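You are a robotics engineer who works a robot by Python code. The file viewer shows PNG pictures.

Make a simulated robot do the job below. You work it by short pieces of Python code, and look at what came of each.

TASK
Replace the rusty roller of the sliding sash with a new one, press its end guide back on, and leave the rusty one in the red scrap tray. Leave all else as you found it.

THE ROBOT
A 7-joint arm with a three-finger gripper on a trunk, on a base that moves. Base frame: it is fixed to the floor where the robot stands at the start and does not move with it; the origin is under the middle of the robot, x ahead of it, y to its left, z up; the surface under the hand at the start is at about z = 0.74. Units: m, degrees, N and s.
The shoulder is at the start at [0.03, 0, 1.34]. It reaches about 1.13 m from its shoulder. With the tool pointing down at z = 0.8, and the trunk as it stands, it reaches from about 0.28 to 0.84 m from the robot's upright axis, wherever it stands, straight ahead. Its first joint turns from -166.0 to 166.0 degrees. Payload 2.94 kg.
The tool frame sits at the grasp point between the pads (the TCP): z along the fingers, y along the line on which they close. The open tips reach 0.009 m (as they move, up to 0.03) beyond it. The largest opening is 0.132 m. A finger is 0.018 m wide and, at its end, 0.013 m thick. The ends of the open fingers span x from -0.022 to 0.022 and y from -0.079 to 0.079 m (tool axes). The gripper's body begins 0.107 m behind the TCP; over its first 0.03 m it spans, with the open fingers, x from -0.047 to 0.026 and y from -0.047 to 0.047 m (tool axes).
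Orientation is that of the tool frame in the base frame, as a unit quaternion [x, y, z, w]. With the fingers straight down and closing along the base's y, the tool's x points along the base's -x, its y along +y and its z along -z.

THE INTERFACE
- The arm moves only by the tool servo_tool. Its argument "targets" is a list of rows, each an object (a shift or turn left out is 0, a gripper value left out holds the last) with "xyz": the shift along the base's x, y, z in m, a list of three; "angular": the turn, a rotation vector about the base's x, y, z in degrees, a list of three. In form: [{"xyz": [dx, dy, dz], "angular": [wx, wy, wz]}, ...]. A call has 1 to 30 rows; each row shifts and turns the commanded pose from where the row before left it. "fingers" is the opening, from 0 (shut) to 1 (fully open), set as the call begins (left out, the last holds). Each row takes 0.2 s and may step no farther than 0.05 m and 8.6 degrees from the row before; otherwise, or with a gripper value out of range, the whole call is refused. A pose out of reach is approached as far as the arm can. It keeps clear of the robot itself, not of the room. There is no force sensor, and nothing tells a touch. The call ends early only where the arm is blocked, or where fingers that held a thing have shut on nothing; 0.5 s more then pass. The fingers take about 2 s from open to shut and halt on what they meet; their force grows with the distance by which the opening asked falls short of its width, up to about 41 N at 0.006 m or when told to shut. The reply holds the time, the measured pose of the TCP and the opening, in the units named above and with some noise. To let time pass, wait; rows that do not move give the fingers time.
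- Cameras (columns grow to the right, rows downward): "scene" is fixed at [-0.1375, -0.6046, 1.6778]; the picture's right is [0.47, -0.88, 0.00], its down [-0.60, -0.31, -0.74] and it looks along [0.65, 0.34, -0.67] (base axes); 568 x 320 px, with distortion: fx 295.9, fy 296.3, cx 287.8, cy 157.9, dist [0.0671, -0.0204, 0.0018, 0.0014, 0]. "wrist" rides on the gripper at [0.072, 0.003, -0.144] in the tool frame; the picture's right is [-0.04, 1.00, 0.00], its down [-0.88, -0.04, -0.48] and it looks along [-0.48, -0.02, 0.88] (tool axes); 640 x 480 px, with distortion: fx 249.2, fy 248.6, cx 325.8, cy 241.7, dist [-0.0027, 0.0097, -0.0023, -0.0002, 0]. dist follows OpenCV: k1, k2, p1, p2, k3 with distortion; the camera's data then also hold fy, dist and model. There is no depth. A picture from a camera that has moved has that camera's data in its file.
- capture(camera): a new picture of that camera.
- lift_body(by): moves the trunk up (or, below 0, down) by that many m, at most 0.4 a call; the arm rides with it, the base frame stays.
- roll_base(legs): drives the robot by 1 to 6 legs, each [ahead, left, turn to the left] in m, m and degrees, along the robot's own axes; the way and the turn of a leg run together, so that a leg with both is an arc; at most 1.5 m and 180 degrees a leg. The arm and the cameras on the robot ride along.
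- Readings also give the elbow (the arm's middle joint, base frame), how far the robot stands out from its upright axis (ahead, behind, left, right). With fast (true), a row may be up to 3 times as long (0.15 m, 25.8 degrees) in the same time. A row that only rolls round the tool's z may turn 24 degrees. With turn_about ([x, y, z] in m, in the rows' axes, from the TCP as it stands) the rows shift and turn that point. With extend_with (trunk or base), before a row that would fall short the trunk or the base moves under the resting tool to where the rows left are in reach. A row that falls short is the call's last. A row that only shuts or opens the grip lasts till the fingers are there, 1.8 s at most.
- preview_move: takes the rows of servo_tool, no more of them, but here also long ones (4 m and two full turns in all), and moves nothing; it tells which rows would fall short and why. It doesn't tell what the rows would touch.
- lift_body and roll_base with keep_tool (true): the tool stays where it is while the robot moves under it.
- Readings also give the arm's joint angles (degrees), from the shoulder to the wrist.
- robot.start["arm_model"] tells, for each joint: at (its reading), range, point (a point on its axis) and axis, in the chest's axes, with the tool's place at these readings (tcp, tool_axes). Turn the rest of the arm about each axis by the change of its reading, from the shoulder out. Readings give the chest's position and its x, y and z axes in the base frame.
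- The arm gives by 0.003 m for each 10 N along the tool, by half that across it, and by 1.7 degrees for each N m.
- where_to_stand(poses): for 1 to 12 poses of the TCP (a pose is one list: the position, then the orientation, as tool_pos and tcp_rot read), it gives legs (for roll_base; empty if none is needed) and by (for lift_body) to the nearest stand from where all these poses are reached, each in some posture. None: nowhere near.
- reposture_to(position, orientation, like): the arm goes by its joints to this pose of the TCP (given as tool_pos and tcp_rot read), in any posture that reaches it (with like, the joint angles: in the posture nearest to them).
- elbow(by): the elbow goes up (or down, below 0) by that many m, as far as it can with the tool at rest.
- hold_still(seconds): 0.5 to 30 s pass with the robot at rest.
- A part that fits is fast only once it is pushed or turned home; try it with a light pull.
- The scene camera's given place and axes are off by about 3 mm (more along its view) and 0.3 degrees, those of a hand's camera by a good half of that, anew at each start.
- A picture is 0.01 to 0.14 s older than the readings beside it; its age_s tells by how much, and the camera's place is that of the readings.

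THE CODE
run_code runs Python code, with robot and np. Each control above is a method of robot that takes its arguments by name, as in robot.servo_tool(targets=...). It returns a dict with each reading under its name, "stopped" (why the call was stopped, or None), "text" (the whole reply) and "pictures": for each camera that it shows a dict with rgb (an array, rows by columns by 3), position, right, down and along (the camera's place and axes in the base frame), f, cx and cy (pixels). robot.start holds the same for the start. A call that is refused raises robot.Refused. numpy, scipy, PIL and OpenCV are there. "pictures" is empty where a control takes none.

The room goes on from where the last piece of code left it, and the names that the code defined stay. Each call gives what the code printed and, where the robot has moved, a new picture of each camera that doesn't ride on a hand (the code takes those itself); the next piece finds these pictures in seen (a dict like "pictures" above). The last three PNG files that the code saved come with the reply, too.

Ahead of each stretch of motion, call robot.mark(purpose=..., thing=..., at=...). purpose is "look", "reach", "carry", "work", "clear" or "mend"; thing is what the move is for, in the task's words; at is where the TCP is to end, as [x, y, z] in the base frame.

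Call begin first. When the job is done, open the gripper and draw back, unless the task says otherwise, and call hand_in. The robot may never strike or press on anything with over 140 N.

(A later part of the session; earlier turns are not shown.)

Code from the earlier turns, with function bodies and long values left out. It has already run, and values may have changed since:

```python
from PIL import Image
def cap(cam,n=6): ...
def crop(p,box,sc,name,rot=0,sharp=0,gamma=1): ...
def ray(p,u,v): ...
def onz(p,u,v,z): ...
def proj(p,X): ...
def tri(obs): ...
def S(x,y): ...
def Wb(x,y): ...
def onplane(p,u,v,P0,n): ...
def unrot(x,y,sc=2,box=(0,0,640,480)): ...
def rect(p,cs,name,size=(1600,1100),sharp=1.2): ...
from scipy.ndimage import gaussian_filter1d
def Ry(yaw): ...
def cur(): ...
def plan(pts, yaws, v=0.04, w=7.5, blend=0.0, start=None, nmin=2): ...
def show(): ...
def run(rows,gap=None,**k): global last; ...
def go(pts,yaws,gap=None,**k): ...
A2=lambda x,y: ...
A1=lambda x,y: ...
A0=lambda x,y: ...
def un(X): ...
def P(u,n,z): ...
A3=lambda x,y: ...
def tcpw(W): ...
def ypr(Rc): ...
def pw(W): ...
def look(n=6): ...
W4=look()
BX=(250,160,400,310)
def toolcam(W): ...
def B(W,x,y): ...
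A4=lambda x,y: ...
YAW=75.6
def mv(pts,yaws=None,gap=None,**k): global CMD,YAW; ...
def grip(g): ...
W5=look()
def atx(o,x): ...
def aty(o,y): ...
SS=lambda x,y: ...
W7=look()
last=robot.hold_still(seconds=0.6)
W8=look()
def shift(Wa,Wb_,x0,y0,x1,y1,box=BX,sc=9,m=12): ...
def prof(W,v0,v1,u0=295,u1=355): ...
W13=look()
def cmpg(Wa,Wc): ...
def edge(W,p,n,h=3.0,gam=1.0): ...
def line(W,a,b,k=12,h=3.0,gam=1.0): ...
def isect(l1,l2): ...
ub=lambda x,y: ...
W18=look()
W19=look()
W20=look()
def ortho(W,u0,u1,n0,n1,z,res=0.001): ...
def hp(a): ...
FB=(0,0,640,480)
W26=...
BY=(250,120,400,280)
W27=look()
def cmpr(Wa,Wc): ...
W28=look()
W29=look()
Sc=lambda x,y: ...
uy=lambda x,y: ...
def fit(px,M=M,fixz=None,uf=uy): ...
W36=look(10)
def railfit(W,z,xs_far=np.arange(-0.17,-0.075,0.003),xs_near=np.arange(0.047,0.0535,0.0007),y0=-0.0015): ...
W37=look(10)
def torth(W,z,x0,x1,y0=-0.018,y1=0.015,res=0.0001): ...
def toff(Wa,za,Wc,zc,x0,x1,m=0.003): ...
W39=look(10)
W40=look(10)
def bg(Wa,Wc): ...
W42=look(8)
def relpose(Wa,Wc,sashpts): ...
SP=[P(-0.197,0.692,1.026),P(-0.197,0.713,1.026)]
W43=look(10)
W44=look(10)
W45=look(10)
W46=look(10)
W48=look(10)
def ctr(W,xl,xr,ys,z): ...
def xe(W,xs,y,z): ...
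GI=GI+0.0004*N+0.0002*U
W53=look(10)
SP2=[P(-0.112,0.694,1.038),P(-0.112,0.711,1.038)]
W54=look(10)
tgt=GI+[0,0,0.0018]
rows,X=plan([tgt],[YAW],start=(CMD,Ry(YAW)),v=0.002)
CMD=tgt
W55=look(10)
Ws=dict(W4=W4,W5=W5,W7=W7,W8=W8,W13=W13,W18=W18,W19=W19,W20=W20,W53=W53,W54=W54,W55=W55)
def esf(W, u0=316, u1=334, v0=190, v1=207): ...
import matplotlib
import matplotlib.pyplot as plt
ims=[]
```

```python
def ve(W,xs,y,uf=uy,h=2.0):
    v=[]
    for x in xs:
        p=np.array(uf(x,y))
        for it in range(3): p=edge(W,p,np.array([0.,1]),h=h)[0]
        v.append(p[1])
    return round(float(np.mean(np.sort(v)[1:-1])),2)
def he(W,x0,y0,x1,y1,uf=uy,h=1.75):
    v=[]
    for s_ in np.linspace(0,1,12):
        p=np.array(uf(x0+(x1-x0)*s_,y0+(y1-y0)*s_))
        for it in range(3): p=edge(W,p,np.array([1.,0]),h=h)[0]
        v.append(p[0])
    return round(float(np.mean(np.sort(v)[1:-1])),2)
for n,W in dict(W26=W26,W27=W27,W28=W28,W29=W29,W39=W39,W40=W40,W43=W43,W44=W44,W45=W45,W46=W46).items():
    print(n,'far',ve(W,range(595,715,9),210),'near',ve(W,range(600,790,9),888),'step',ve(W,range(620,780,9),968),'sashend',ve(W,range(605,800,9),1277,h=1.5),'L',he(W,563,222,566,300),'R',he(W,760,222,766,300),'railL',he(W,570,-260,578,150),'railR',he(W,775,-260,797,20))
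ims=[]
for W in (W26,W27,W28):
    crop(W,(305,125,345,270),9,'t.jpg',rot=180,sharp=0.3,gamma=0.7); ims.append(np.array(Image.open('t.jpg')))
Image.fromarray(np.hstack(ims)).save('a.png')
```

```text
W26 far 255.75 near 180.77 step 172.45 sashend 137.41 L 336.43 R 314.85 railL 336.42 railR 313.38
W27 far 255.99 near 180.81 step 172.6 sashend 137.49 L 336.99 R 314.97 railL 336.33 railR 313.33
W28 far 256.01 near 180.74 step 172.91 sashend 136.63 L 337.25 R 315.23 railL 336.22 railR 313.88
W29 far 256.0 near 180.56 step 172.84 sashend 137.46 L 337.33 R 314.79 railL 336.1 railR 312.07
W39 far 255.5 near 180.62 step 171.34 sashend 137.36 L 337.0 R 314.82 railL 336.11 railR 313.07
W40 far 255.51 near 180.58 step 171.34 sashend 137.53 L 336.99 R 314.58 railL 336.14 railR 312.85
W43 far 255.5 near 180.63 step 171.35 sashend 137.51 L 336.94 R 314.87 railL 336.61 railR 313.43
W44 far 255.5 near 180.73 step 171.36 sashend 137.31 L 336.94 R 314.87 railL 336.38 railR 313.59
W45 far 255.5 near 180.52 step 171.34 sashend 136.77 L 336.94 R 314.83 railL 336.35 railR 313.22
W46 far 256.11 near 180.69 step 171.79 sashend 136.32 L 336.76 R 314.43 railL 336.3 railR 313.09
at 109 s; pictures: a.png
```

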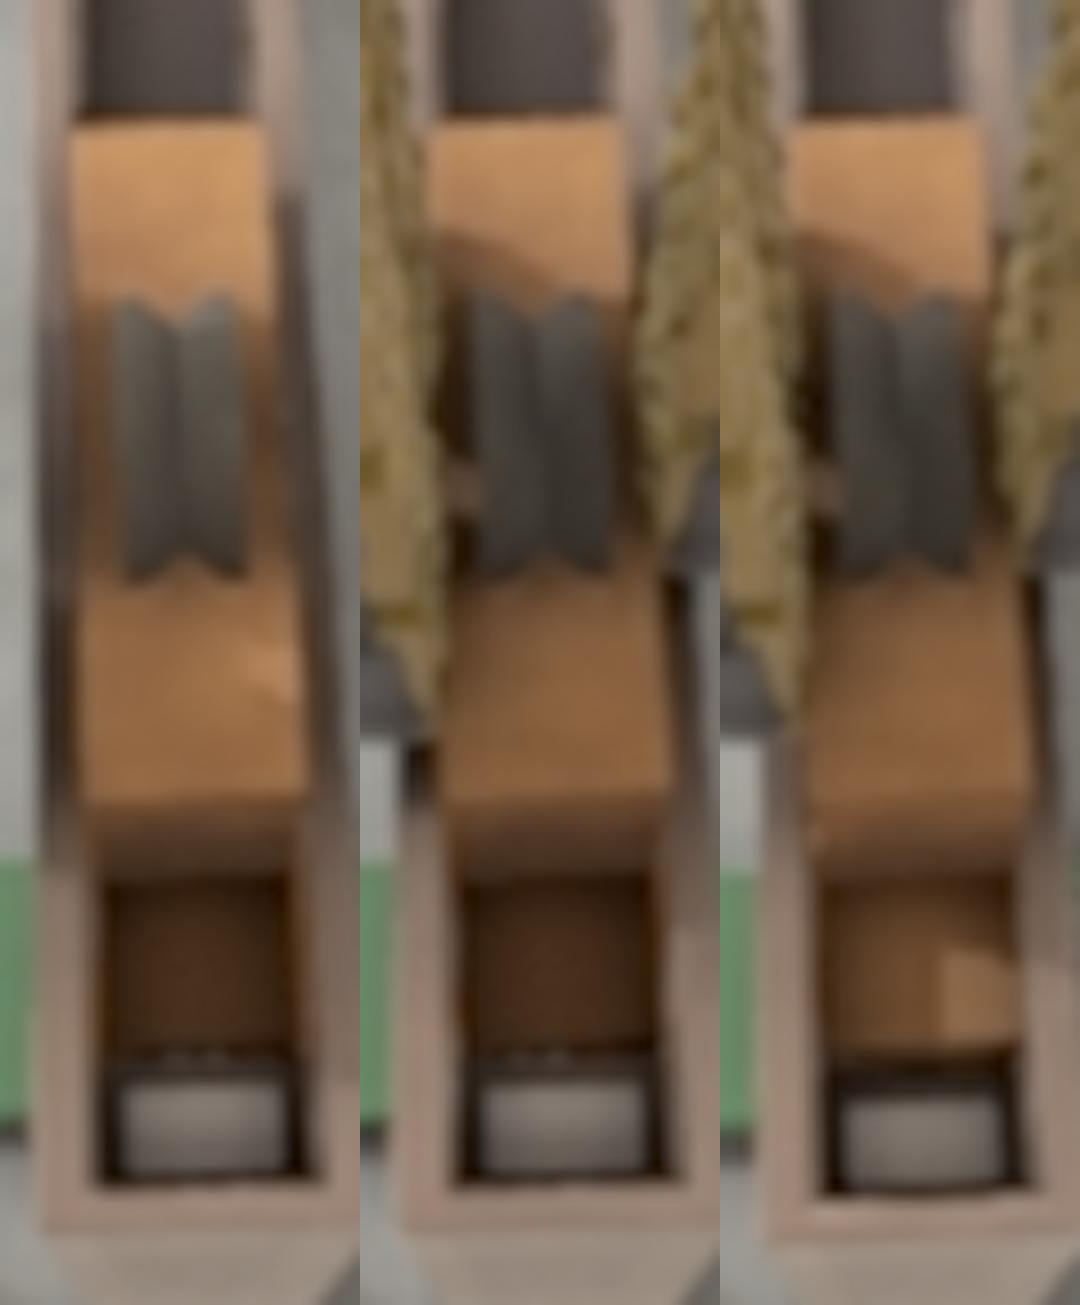

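```python
print('asc vs desc',relpose(W37,W42,SP),relpose(W29,W36,SP),relpose(W43,W45,SP),relpose(W43,W40,SP))
PK2=P(-0.129,0.565,0.7822)
robot.mark(purpose='mend',thing='end guide',at=list(map(float,PK2)))
a=GI+[0,0,0.028]; b=P(-0.129,0.565,0.80)
r1,_=plan([a],[YAW],start=(CMD,Ry(YAW)),v=0.006)
r2,X=plan([P(-0.183,0.69,1.107),P(-0.14,0.575,1.09),b],[75.4]*3,start=(a,Ry(YAW)),blend=0.018)
r3,_=plan([PK2],[75.4],start=(b,Ry(75.4)),v=0.006)
print(len(r1+r2+r3)); run(r1+r2+r3); CMD=PK2.copy(); YAW=75.4
W56=look(8); print(last['chest axes']); cmpg(W48,W56); print('board',shift(W48,W56,910,790,1000,880,FB,2,m=6),'foot',shift(W48,W56,780,560,880,620,FB,2,m=6),'spot',shift(W48,W56,350,540,410,650,FB,2,m=6))
crop(W56,BX,9,'a.png',rot=180,sharp=0.8)
```

```text
asc vs desc (array([-0.53, -0.14,  0.74,  0.  , -0.04, -0.02]), 0.034) (array([-0.06,  0.39, -0.26, -0.07, -0.04,  0.08]), 0.051) (array([ 0.84, -0.2 , -0.2 ,  0.08, -0.16,  0.06]), 0.062) (array([ 0.01, -0.59,  0.15,  0.01, -0.1 ,  0.02]), 0.043)
25
t 114.0 pos [ 0.5155 -0.2656  0.7847] UN -0.1281 0.5656 ypr [75.6195  0.1108  0.231 ] gap 0.0262 stop None j [18.8, 37.8, 54.6, 85.6, -1.5, 2.1, -92.9]
cam-tcp [ 0.5153 -0.2665  0.7838] [-0.129   0.5656  0.7838] [75.5168  0.1979  0.2313]
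[[1.0, -0.0007, -0.004], [0.0007, 1.0, 0.0004], [0.004, -0.0004, 1.0]]
guide far edge (0.125, 0.0, 0.998) bottom edge (0.0, 0.0, 0.999) roller far (-0.875, -1.125, 0.993) cap (0.0, 0.0, 1.0)
board (-2.875, -3.375, 0.996) foot (-1.375, -1.625, 0.991) spot (-0.75, -1.875, 0.99)
at 114 s; pictures: scene, a.png
```

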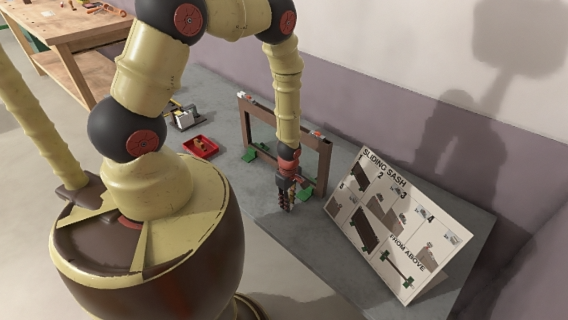

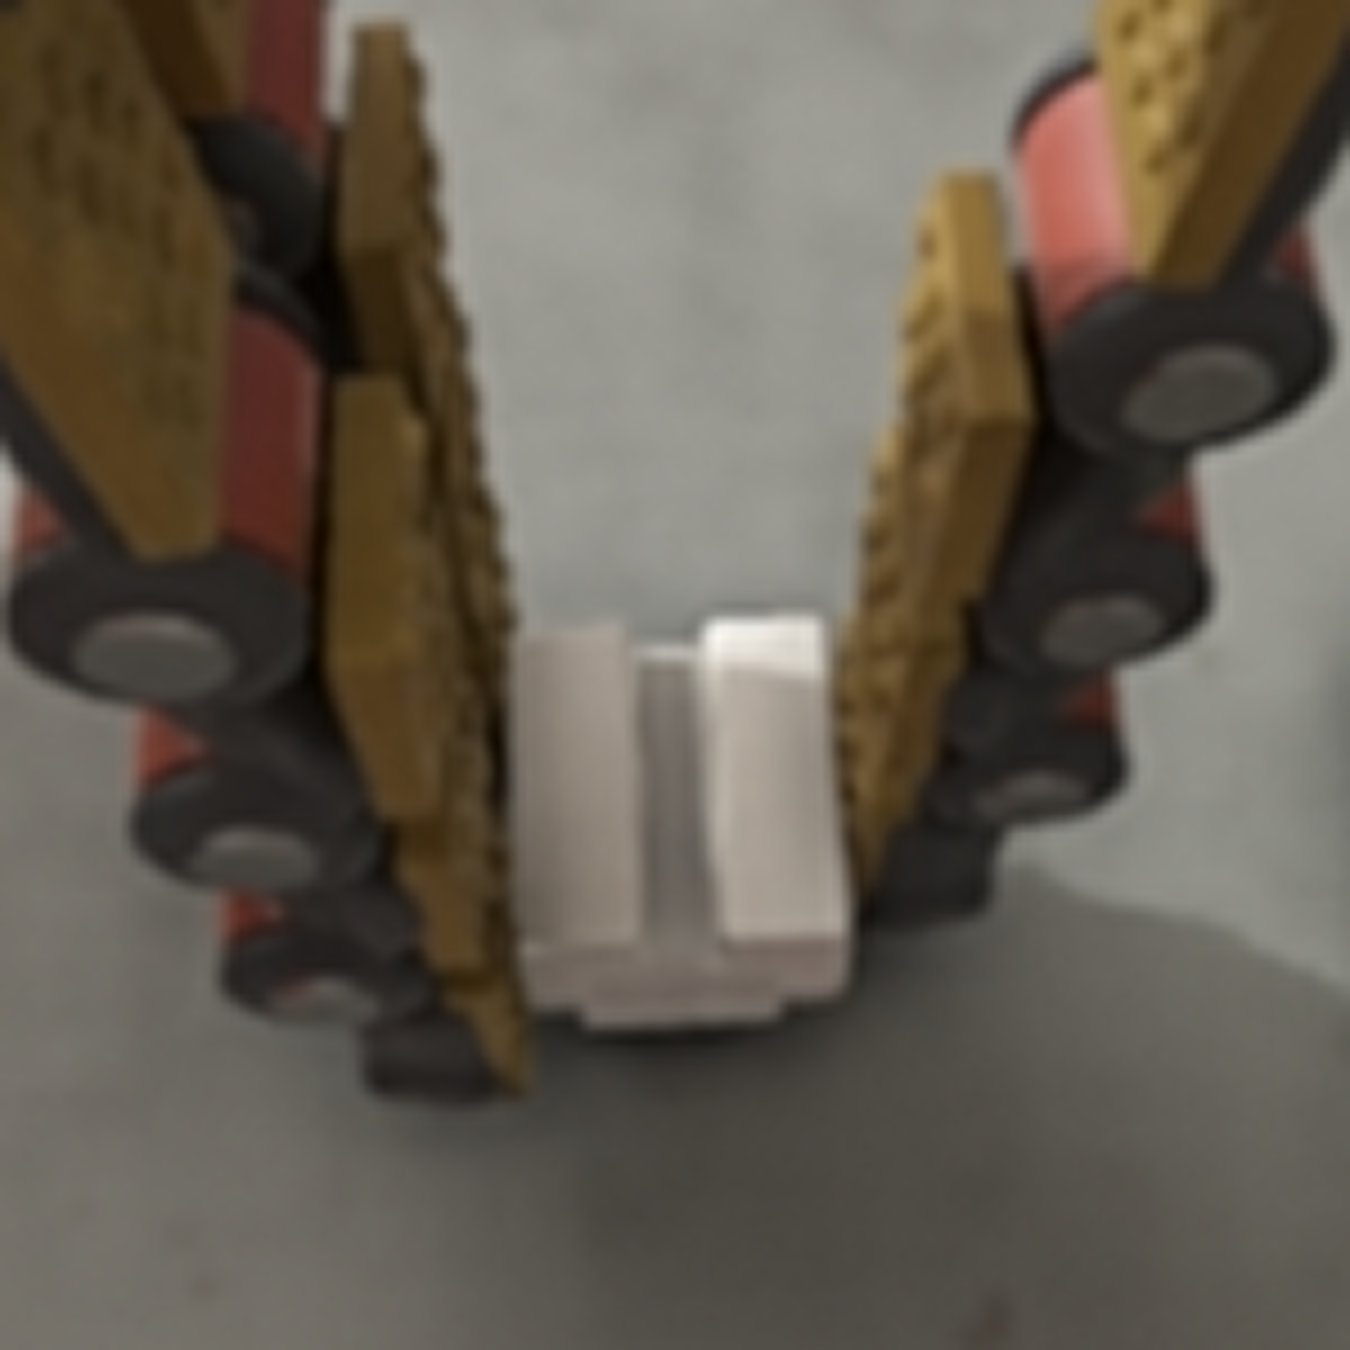

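```python
mv([PK2+[0,0,0.0018]],gap=0.040,v=0.004)
W57=look(8); cmpg(W56,W57); crop(W57,BX,9,'b.png',rot=180,sharp=0.8)
RG2=P(-0.1411,0.7012,1.0595)
robot.mark(purpose='mend',thing='new roller',at=list(map(float,RG2)))
if last['finger_gap']>0.037:
    pts=[P(-0.129,0.565,0.86),P(-0.134,0.60,1.10),P(-0.1411,0.7012,1.115),P(-0.1411,0.7012,1.085)]
    r1,X=plan(pts,[75.4,75.3,75.3,75.3],start=(CMD,Ry(YAW)),blend=0.015)
    r2,X2=plan([RG2],[75.3],start=(pts[-1],Ry(75.3)),v=0.012)
    run(r1+r2); CMD=RG2.copy(); YAW=75.3
    W58=look(10); crop(W58,BY,9,'a.png',rot=180,sharp=0.8,gamma=0.8); print(relpose(W27,W58,SP),last['chest axes'])
```

```text
t 115.4 pos [ 0.5151 -0.2661  0.7842] UN -0.1287 0.5653 ypr [75.4586  0.0205  0.1607] gap 0.0399 stop None j [18.8, 37.8, 54.4, 85.8, 0.2, 1.8, -94.6]
cmd [-0.129  0.565  0.784] 75.4
cam-tcp [ 0.5158 -0.2657  0.785 ] [-0.1281  0.566   0.785 ] [75.6404  0.0064  0.1423]
guide far edge (0.375, -1.0, 0.891) bottom edge (0.375, -0.5, 0.991) roller far (0.875, -0.25, 0.992) cap (4.0, 4.0, 0.154)
t 119.5 pos [ 0.6443 -0.3103  1.0598] UN -0.1391 0.7015 ypr [75.4586  0.0205  0.1607] gap 0.0399 stop None j [19.1, 18.9, 36.2, 90.0, 0.1, 34.8, -94.7]
cam-tcp [ 0.645  -0.3115  1.0586] [-0.1401  0.7024  1.0586] [75.6349 -0.1211  0.128 ]
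(array([ 0.99, -0.11, -1.37,  0.  ,  0.05,  0.05]), 0.078) [[1.0, -0.0007, -0.0047], [0.0007, 1.0, 0.0005], [0.0047, -0.0005, 1.0]]
at 119 s; pictures: scene, b.png, a.png
```

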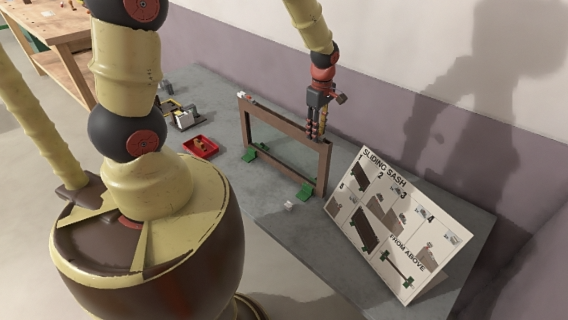

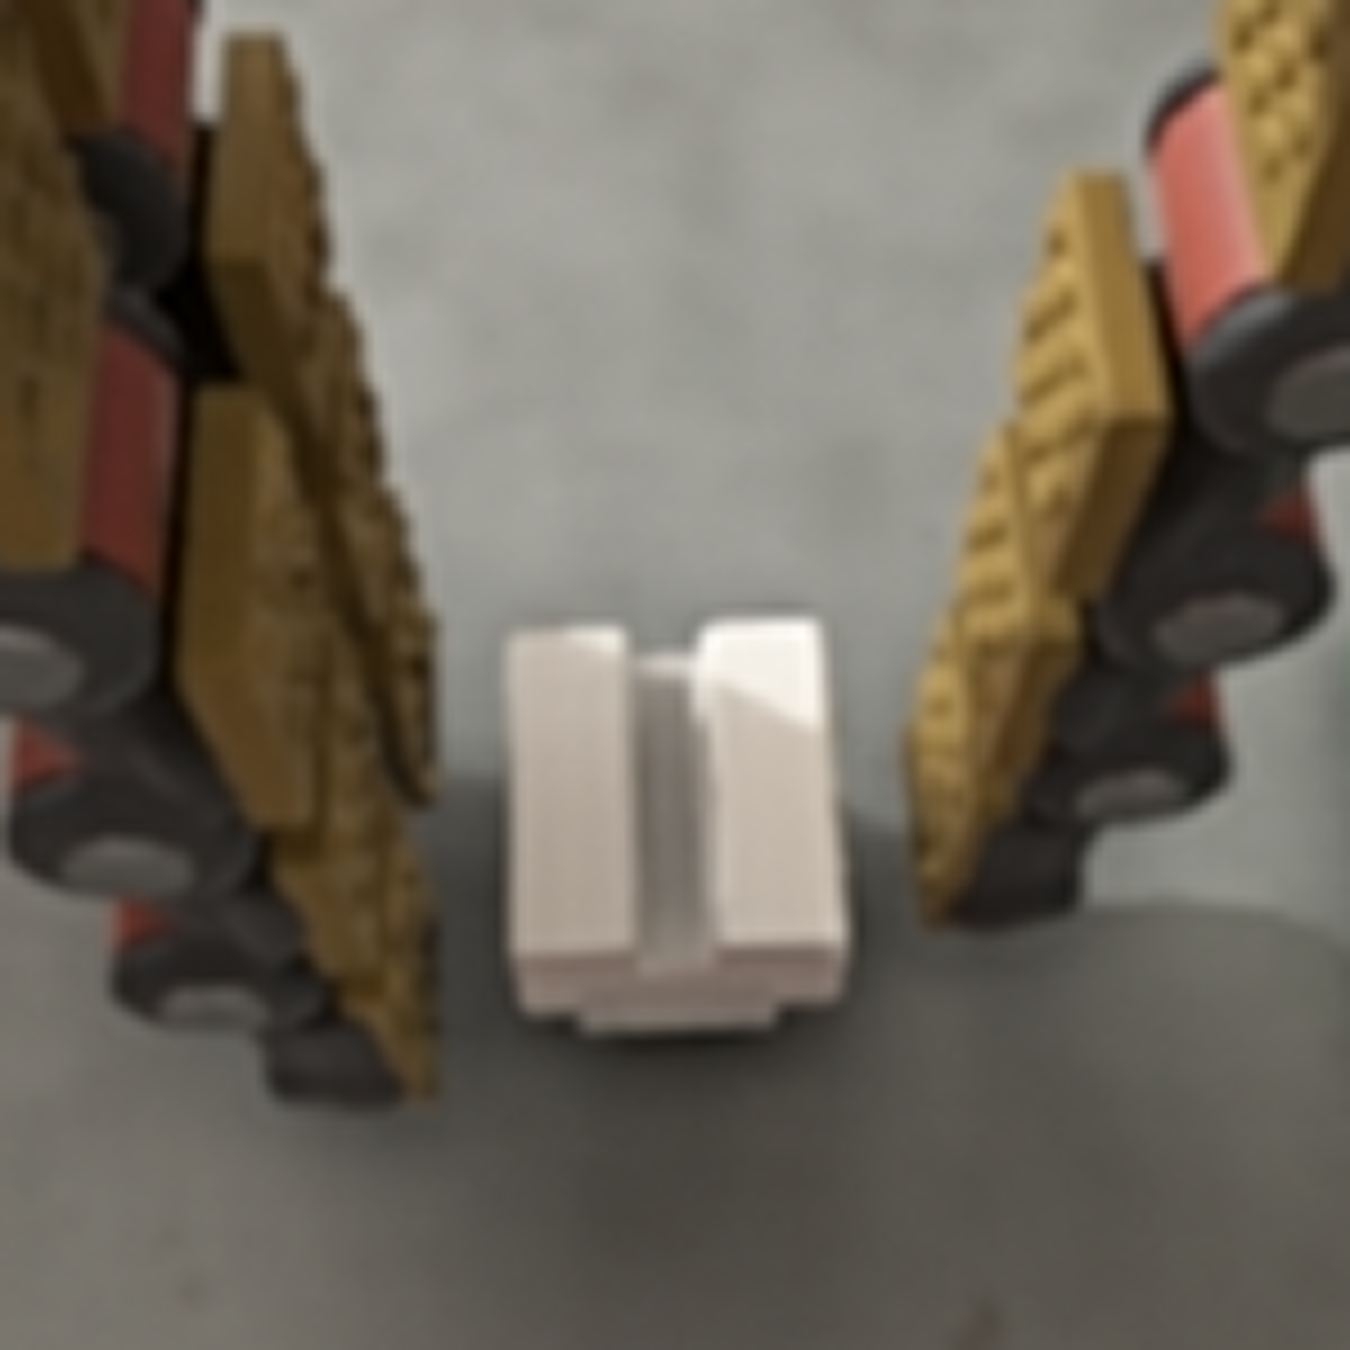

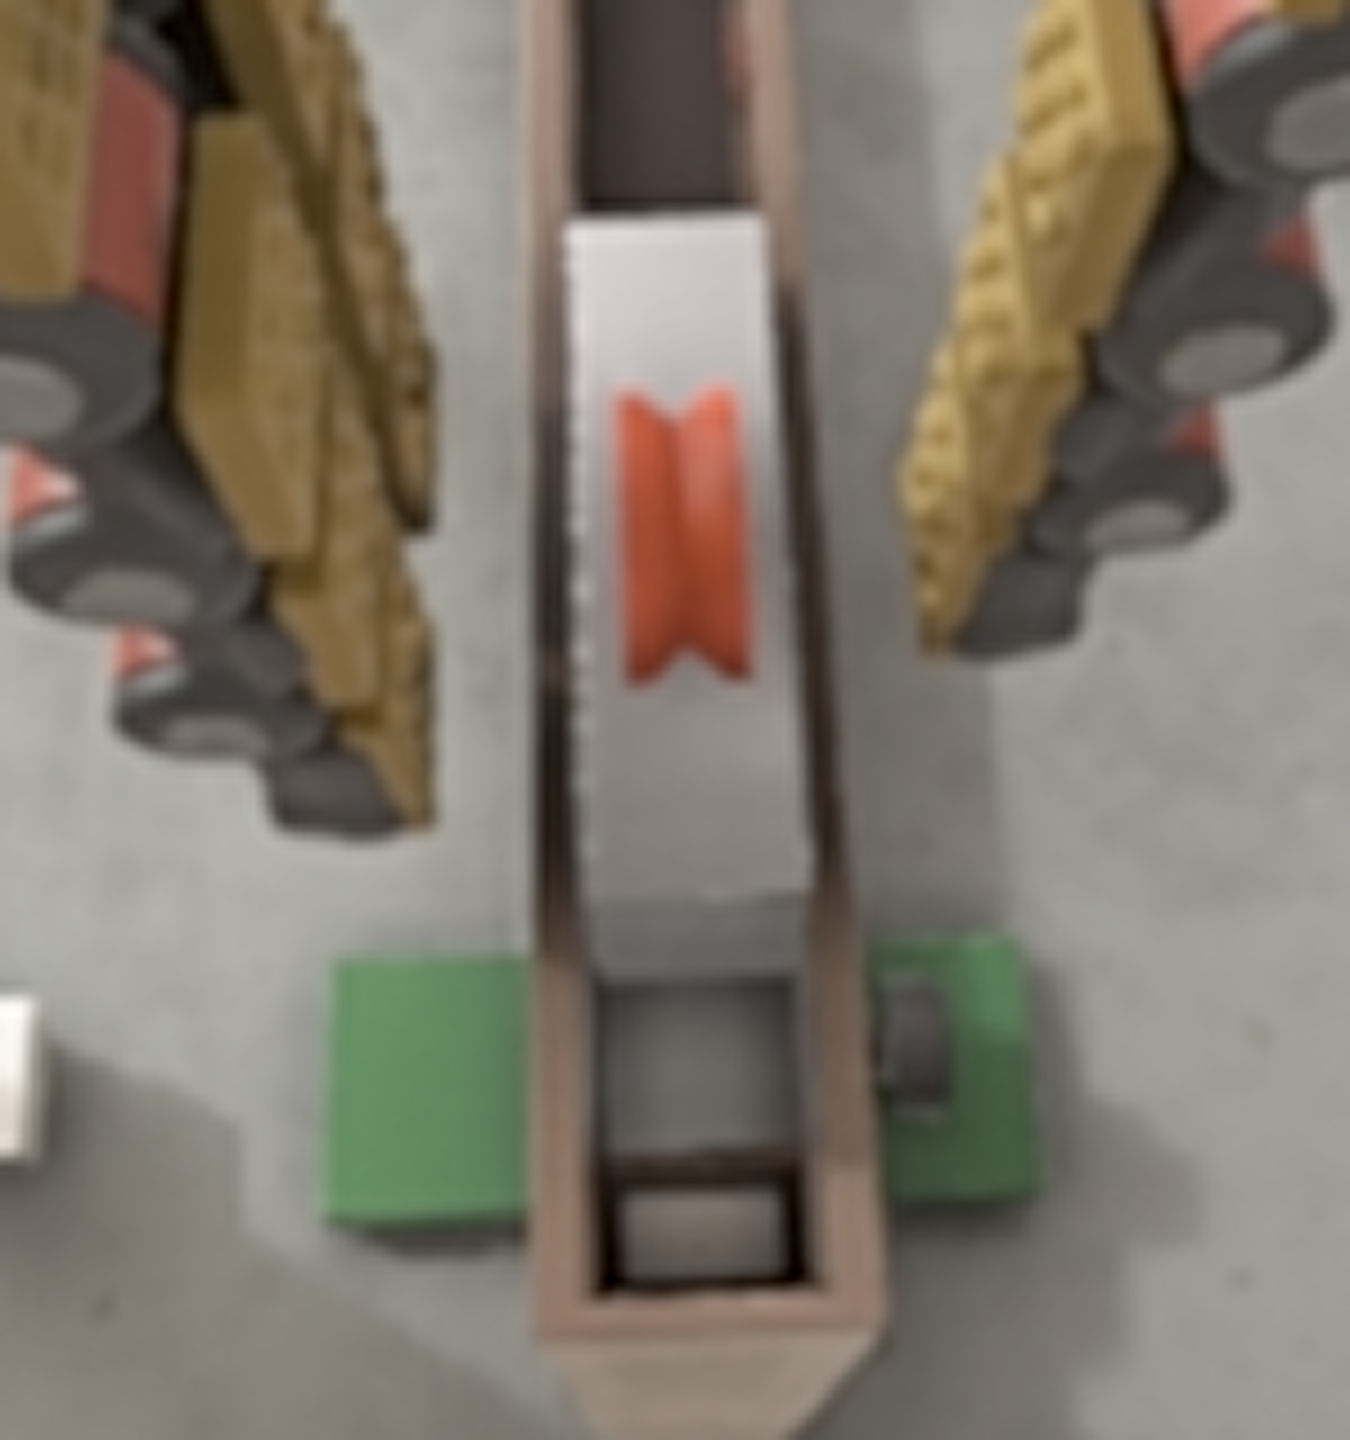

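```python
RG2=RG2+[0,0,0.0022]
mv([RG2],gap=0,v=0.004)
W59=look(10); print(relpose(W27,W59,SP),last['chest axes'])
mv([RG2+[0,0,0.031]],v=0.005)
W60=look(10); cmpr(W59,W60)
print(toff(W59,0.035,W60,0.066,0.052,0.061),toff(W27,0.034,W60,0.066,0.051,0.060),toff(W27,0.034,W60,0.066,-0.15,-0.09),toff(W27,0.034,W59,0.035,0.051,0.060))
crop(W60,BY,9,'a.png',rot=180,sharp=0.8,gamma=0.8)
```

```text
t 120.5 pos [ 0.6437 -0.3121  1.0613] UN -0.141 0.7013 ypr [75.4584 -0.0496  0.2514] gap 0.0167 stop None j [19.2, 18.8, 36.1, 90.0, 0.1, 35.2, -94.8]
cmd [-0.1411  0.7012  1.0617] 75.3
cam-tcp [ 0.646  -0.3135  1.0615] [-0.1418  0.704   1.0615] [75.5402 -0.0413  0.1713]
(array([ 0.19,  0.32,  1.06, -0.04,  0.05, -0.03]), 0.032) [[1.0, -0.0007, -0.0047], [0.0007, 1.0, 0.0005], [0.0047, -0.0005, 1.0]]
t 122.7 pos [ 0.6435 -0.3133  1.0924] UN -0.1422 0.7014 ypr [75.4584 -0.0496  0.2514] gap 0.0167 stop None j [19.2, 16.2, 34.7, 90.9, 0.1, 38.2, -94.8]
cmd [-0.1411  0.7012  1.0927] 75.3
cam-tcp [ 0.6458 -0.3141  1.0941] [-0.1423  0.7039  1.0941] [75.4885 -0.0199  0.1035]
roller far (0.25, 0.0, 0.981) wheel (-0.25, 0.0, 0.994) sash end (0.125, -4.75, 0.778) cap (-1.0, 0.0, 0.994)
(0.3, 0.0, 0.981) (0.5, 0.2, 0.965) (-3.0, 0.1, 0.923) (0.2, 0.3, 0.994)
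at 123 s; pictures: scene, a.png
```

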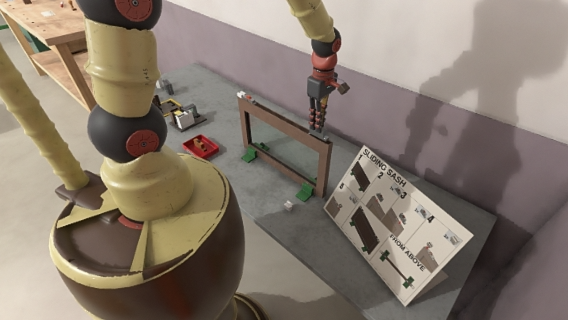

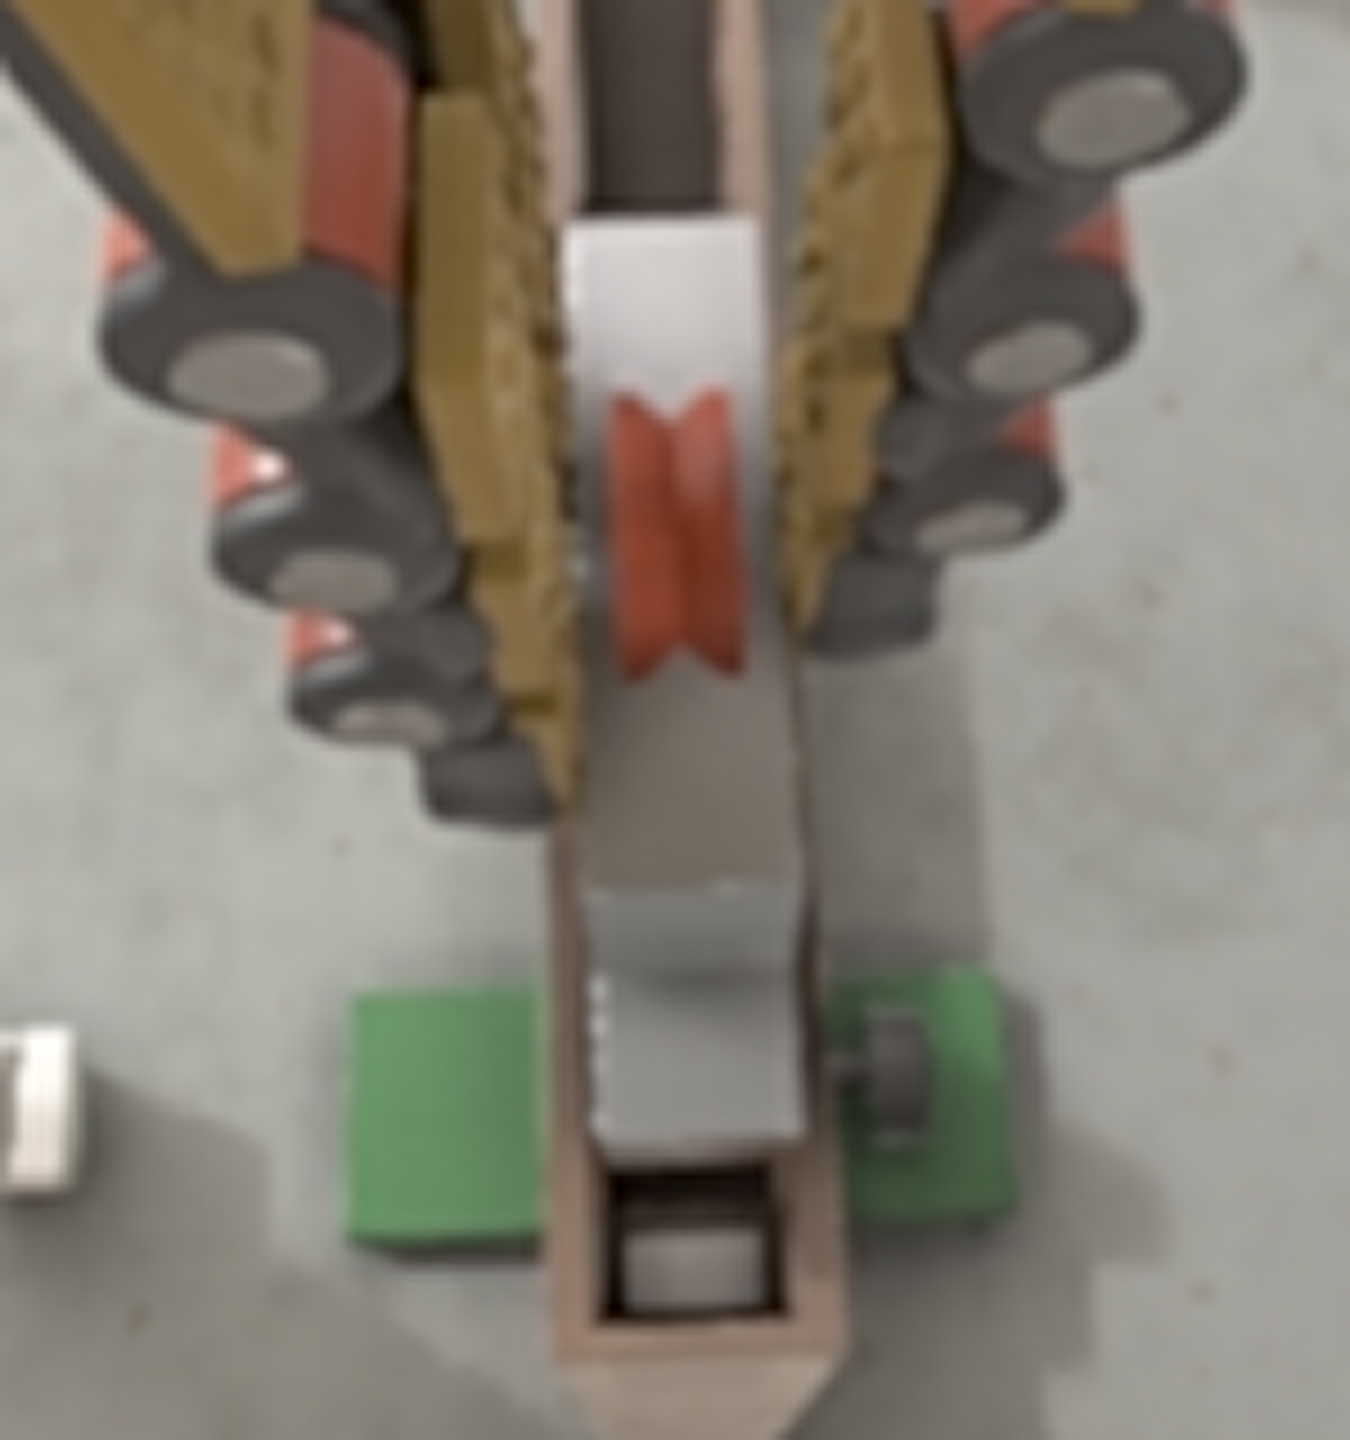

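```python
robot.mark(purpose='work',thing='new roller',at=list(map(float,RG2)))
mv([RG2+[0,0,0.018]],v=0.003)
if last['tool_pos'][2]<CMD[2]+0.003:
    mv([RG2+[0,0,-0.010]],v=0.003)
W61=look(10); print(last['chest axes']); cmpr(W60,W61); print(relpose(W59,W61,SP))
crop(W61,BY,9,'a.png',rot=180,sharp=0.8,gamma=0.8)
```

```text
t 124.1 pos [ 0.6449 -0.3117  1.0795] UN -0.1403 0.7024 ypr [75.459   0.1316  0.3916] gap 0.0167 stop None j [19.1, 17.2, 35.3, 90.5, -0.1, 37.0, -94.5]
cmd [-0.1411  0.7012  1.0797] 75.3
t 126.6 pos [ 0.6449 -0.3128  1.0602] UN -0.1414 0.7027 ypr [75.3681  0.1114  0.2309] gap 0.0167 stop None j [19.1, 19.4, 36.0, 89.4, -0.1, 35.4, -94.5]
cmd [-0.1411  0.7012  1.0517] 75.3
cam-tcp [ 0.645  -0.3132  1.0604] [-0.1417  0.7029  1.0604] [75.3666  0.0848  0.097 ]
[[1.0, -0.0007, -0.0021], [0.0007, 1.0, -0.0002], [0.0021, 0.0002, 1.0]]
roller far (0.25, -0.125, 0.971) wheel (0.125, 0.0, 0.997) sash end (-0.125, 4.375, 0.734) cap (0.0, 0.0, 0.999)
(array([ 0.02, -0.1 , -0.25, -0.05, -0.01, -0.  ]), 0.057)
at 127 s; pictures: scene, a.png
```

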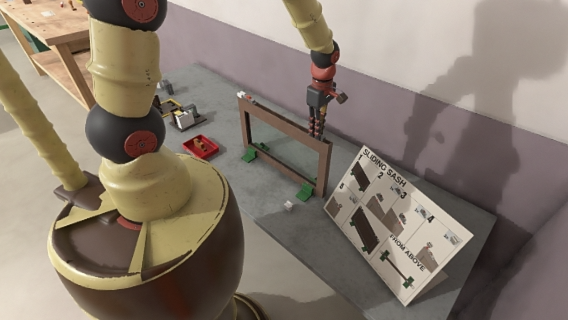

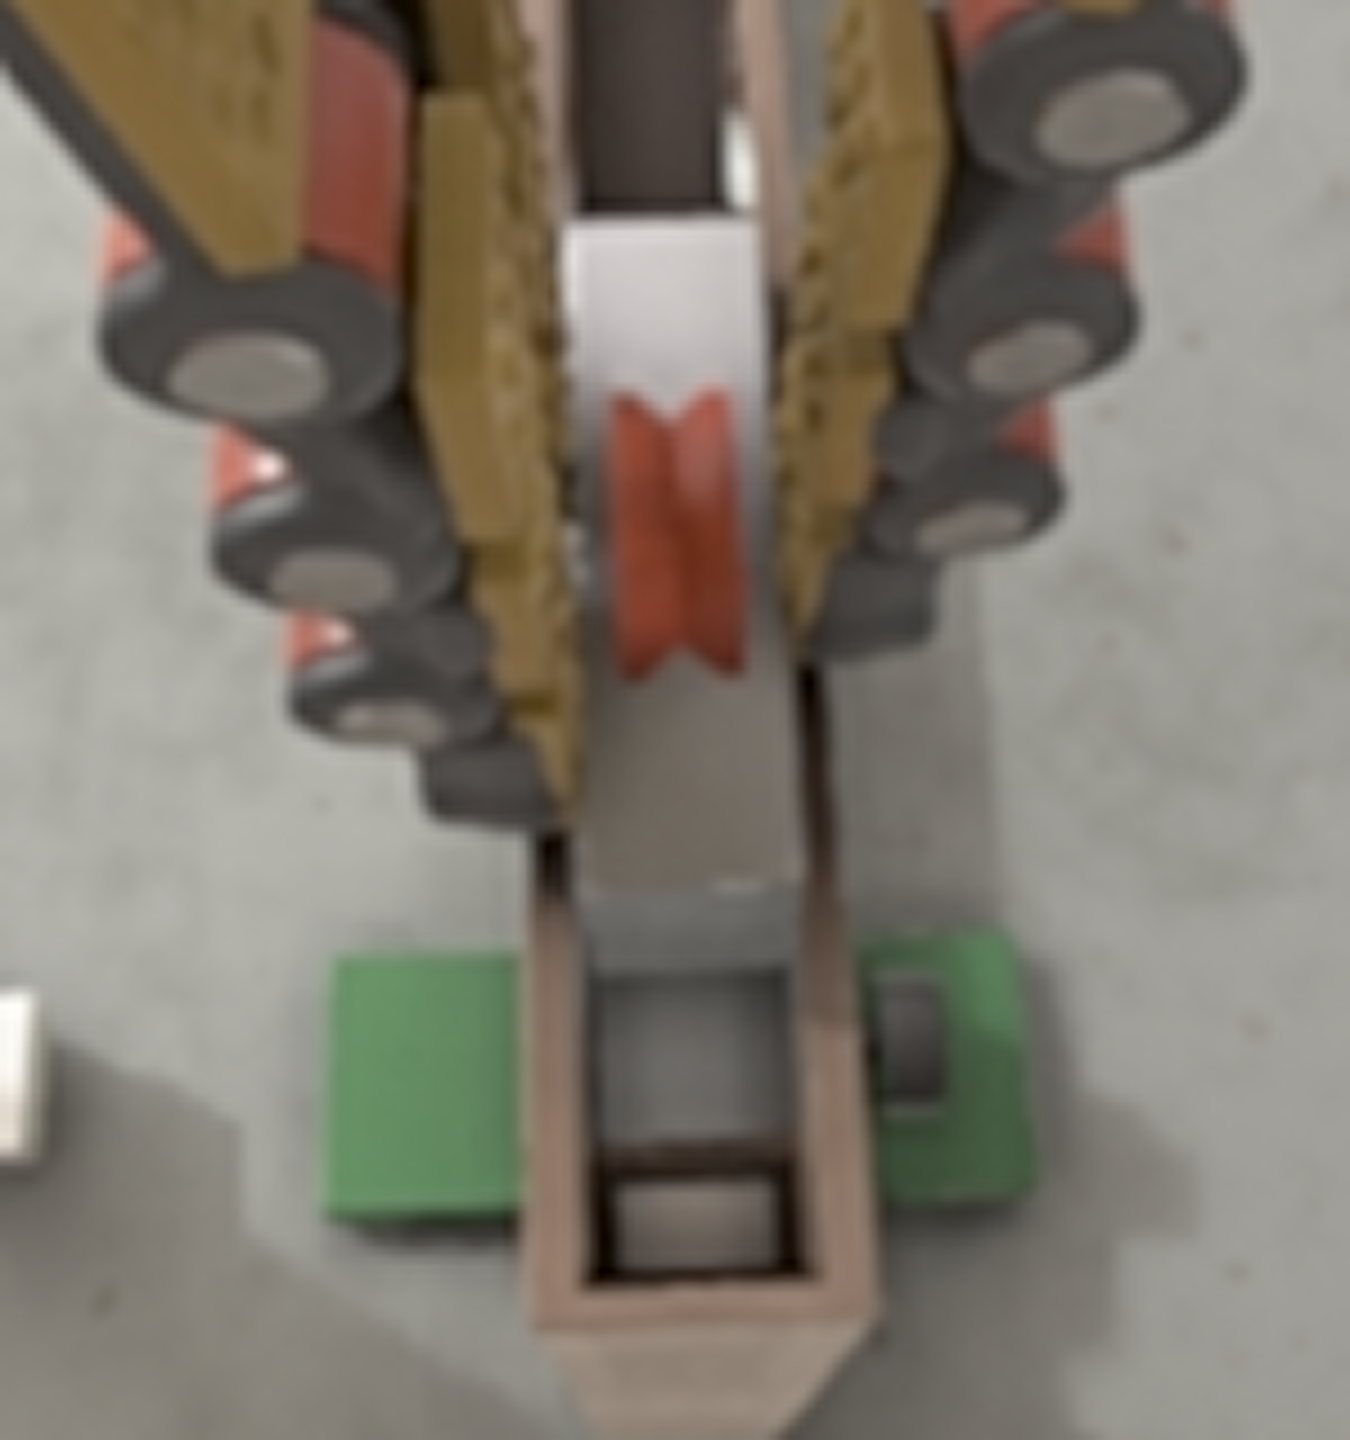

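```python
mv([RG2+[0,0,-0.0015]],v=0.003)
W62=look(10); print(last['chest axes'],relpose(W61,W62,SP))
mv([RG2+[0,0,0.0003]],v=0.001)
W63=look(10); print(last['chest axes'],relpose(W61,W63,SP))
```

```text
t 127.9 pos [ 0.645  -0.3128  1.0602] UN -0.1413 0.7028 ypr [75.2981  0.0622  0.482 ] gap 0.0167 stop None j [19.1, 18.9, 36.1, 89.8, 0.0, 35.3, -94.5]
cmd [-0.1411  0.7012  1.0602] 75.3
cam-tcp [ 0.6451 -0.3132  1.0605] [-0.1417  0.7029  1.0605] [75.3007  0.0138  0.1321]
[[1.0, -0.0007, -0.0041], [0.0007, 1.0, 0.0006], [0.0041, -0.0006, 1.0]] (array([ 0.03,  0.14,  0.01,  0.05,  0.04, -0.1 ]), 0.036)
t 129.1 pos [ 0.6449 -0.3125  1.062 ] UN -0.1411 0.7026 ypr [75.368   0.0413  0.3216] gap 0.0167 stop None j [19.2, 18.7, 36.1, 90.0, 0.1, 35.3, -94.7]
cmd [-0.1411  0.7012  1.062 ] 75.3
cam-tcp [ 0.6447 -0.3133  1.0617] [-0.1419  0.7026  1.0617] [75.4227 -0.0435  0.2395]
[[1.0, -0.0007, -0.0047], [0.0007, 1.0, 0.0005], [0.0047, -0.0005, 1.0]] (array([ 0.03,  0.13,  0.45,  0.05,  0.02, -0.08]), 0.053)
at 129 s; pictures: scene
```

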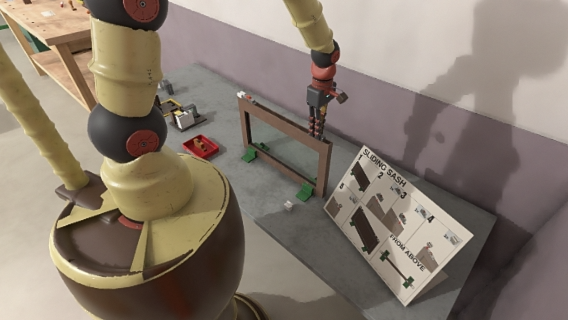

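```python
robot.mark(purpose='clear',thing='new roller',at=list(map(float,RG2+[0,0,-0.001])))
mv([RG2+[0,0,-0.0012]],v=0.002)
grip(0.040)
W64=look(10); print(relpose(W58,W64,SP)); crop(W64,BY,9,'b.png',rot=180,sharp=0.8,gamma=0.8)
PG=P(-0.1282,0.565,0.7862)
if last['finger_gap']>0.037:
    robot.mark(purpose='reach',thing='end guide',at=list(map(float,PG)))
    pts=[P(-0.1411,0.7012,1.112),P(-0.133,0.58,1.095),P(-0.1282,0.565,0.86),PG]; ys=[75.3,75.4,75.4,75.4]
    mv(pts,ys,blend=0.012,v=0.035)
    W65=look(10); crop(W65,BX,9,'a.png',rot=180,sharp=0.8); cmpg(W57,W65)
```

```text
t 129.6 pos [ 0.6441 -0.3121  1.0606] UN -0.1409 0.7017 ypr [75.4587  0.041   0.3215] gap 0.0167 stop None j [19.1, 18.7, 36.2, 90.1, 0.0, 35.1, -94.7]
cmd [-0.1411  0.7012  1.0605] 75.3
t 130.5 pos [ 0.6439 -0.3118  1.0609] UN -0.1406 0.7015 ypr [75.4587  0.041   0.3215] gap 0.0398 stop None j [19.2, 18.8, 36.2, 90.0, 0.0, 35.0, -94.7]
cam-tcp [ 0.6435 -0.3149  1.0595] [-0.1437  0.7019  1.0595] [75.528   0.0315  0.2049]
(array([-0.74,  0.08,  1.4 , -0.07, -0.02, -0.13]), 0.099)
t 134.9 pos [ 0.516  -0.2651  0.787 ] UN -0.1275 0.5659 ypr [75.4591  0.2017  0.301 ] gap 0.0398 stop None j [18.8, 37.4, 54.6, 85.9, -1.0, 2.1, -93.3]
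cmd [-0.1282  0.565   0.7862] 75.4
cam-tcp [ 0.5156 -0.2654  0.7864] [-0.1279  0.5656  0.7864] [75.5368  0.0235  0.1326]
guide far edge (-0.125, -1.25, 0.994) bottom edge (-0.125, -0.625, 0.994) roller far (-0.125, -1.25, 0.992) cap (-0.25, -0.125, 0.986)
at 135 s; pictures: scene, b.png, a.png
```

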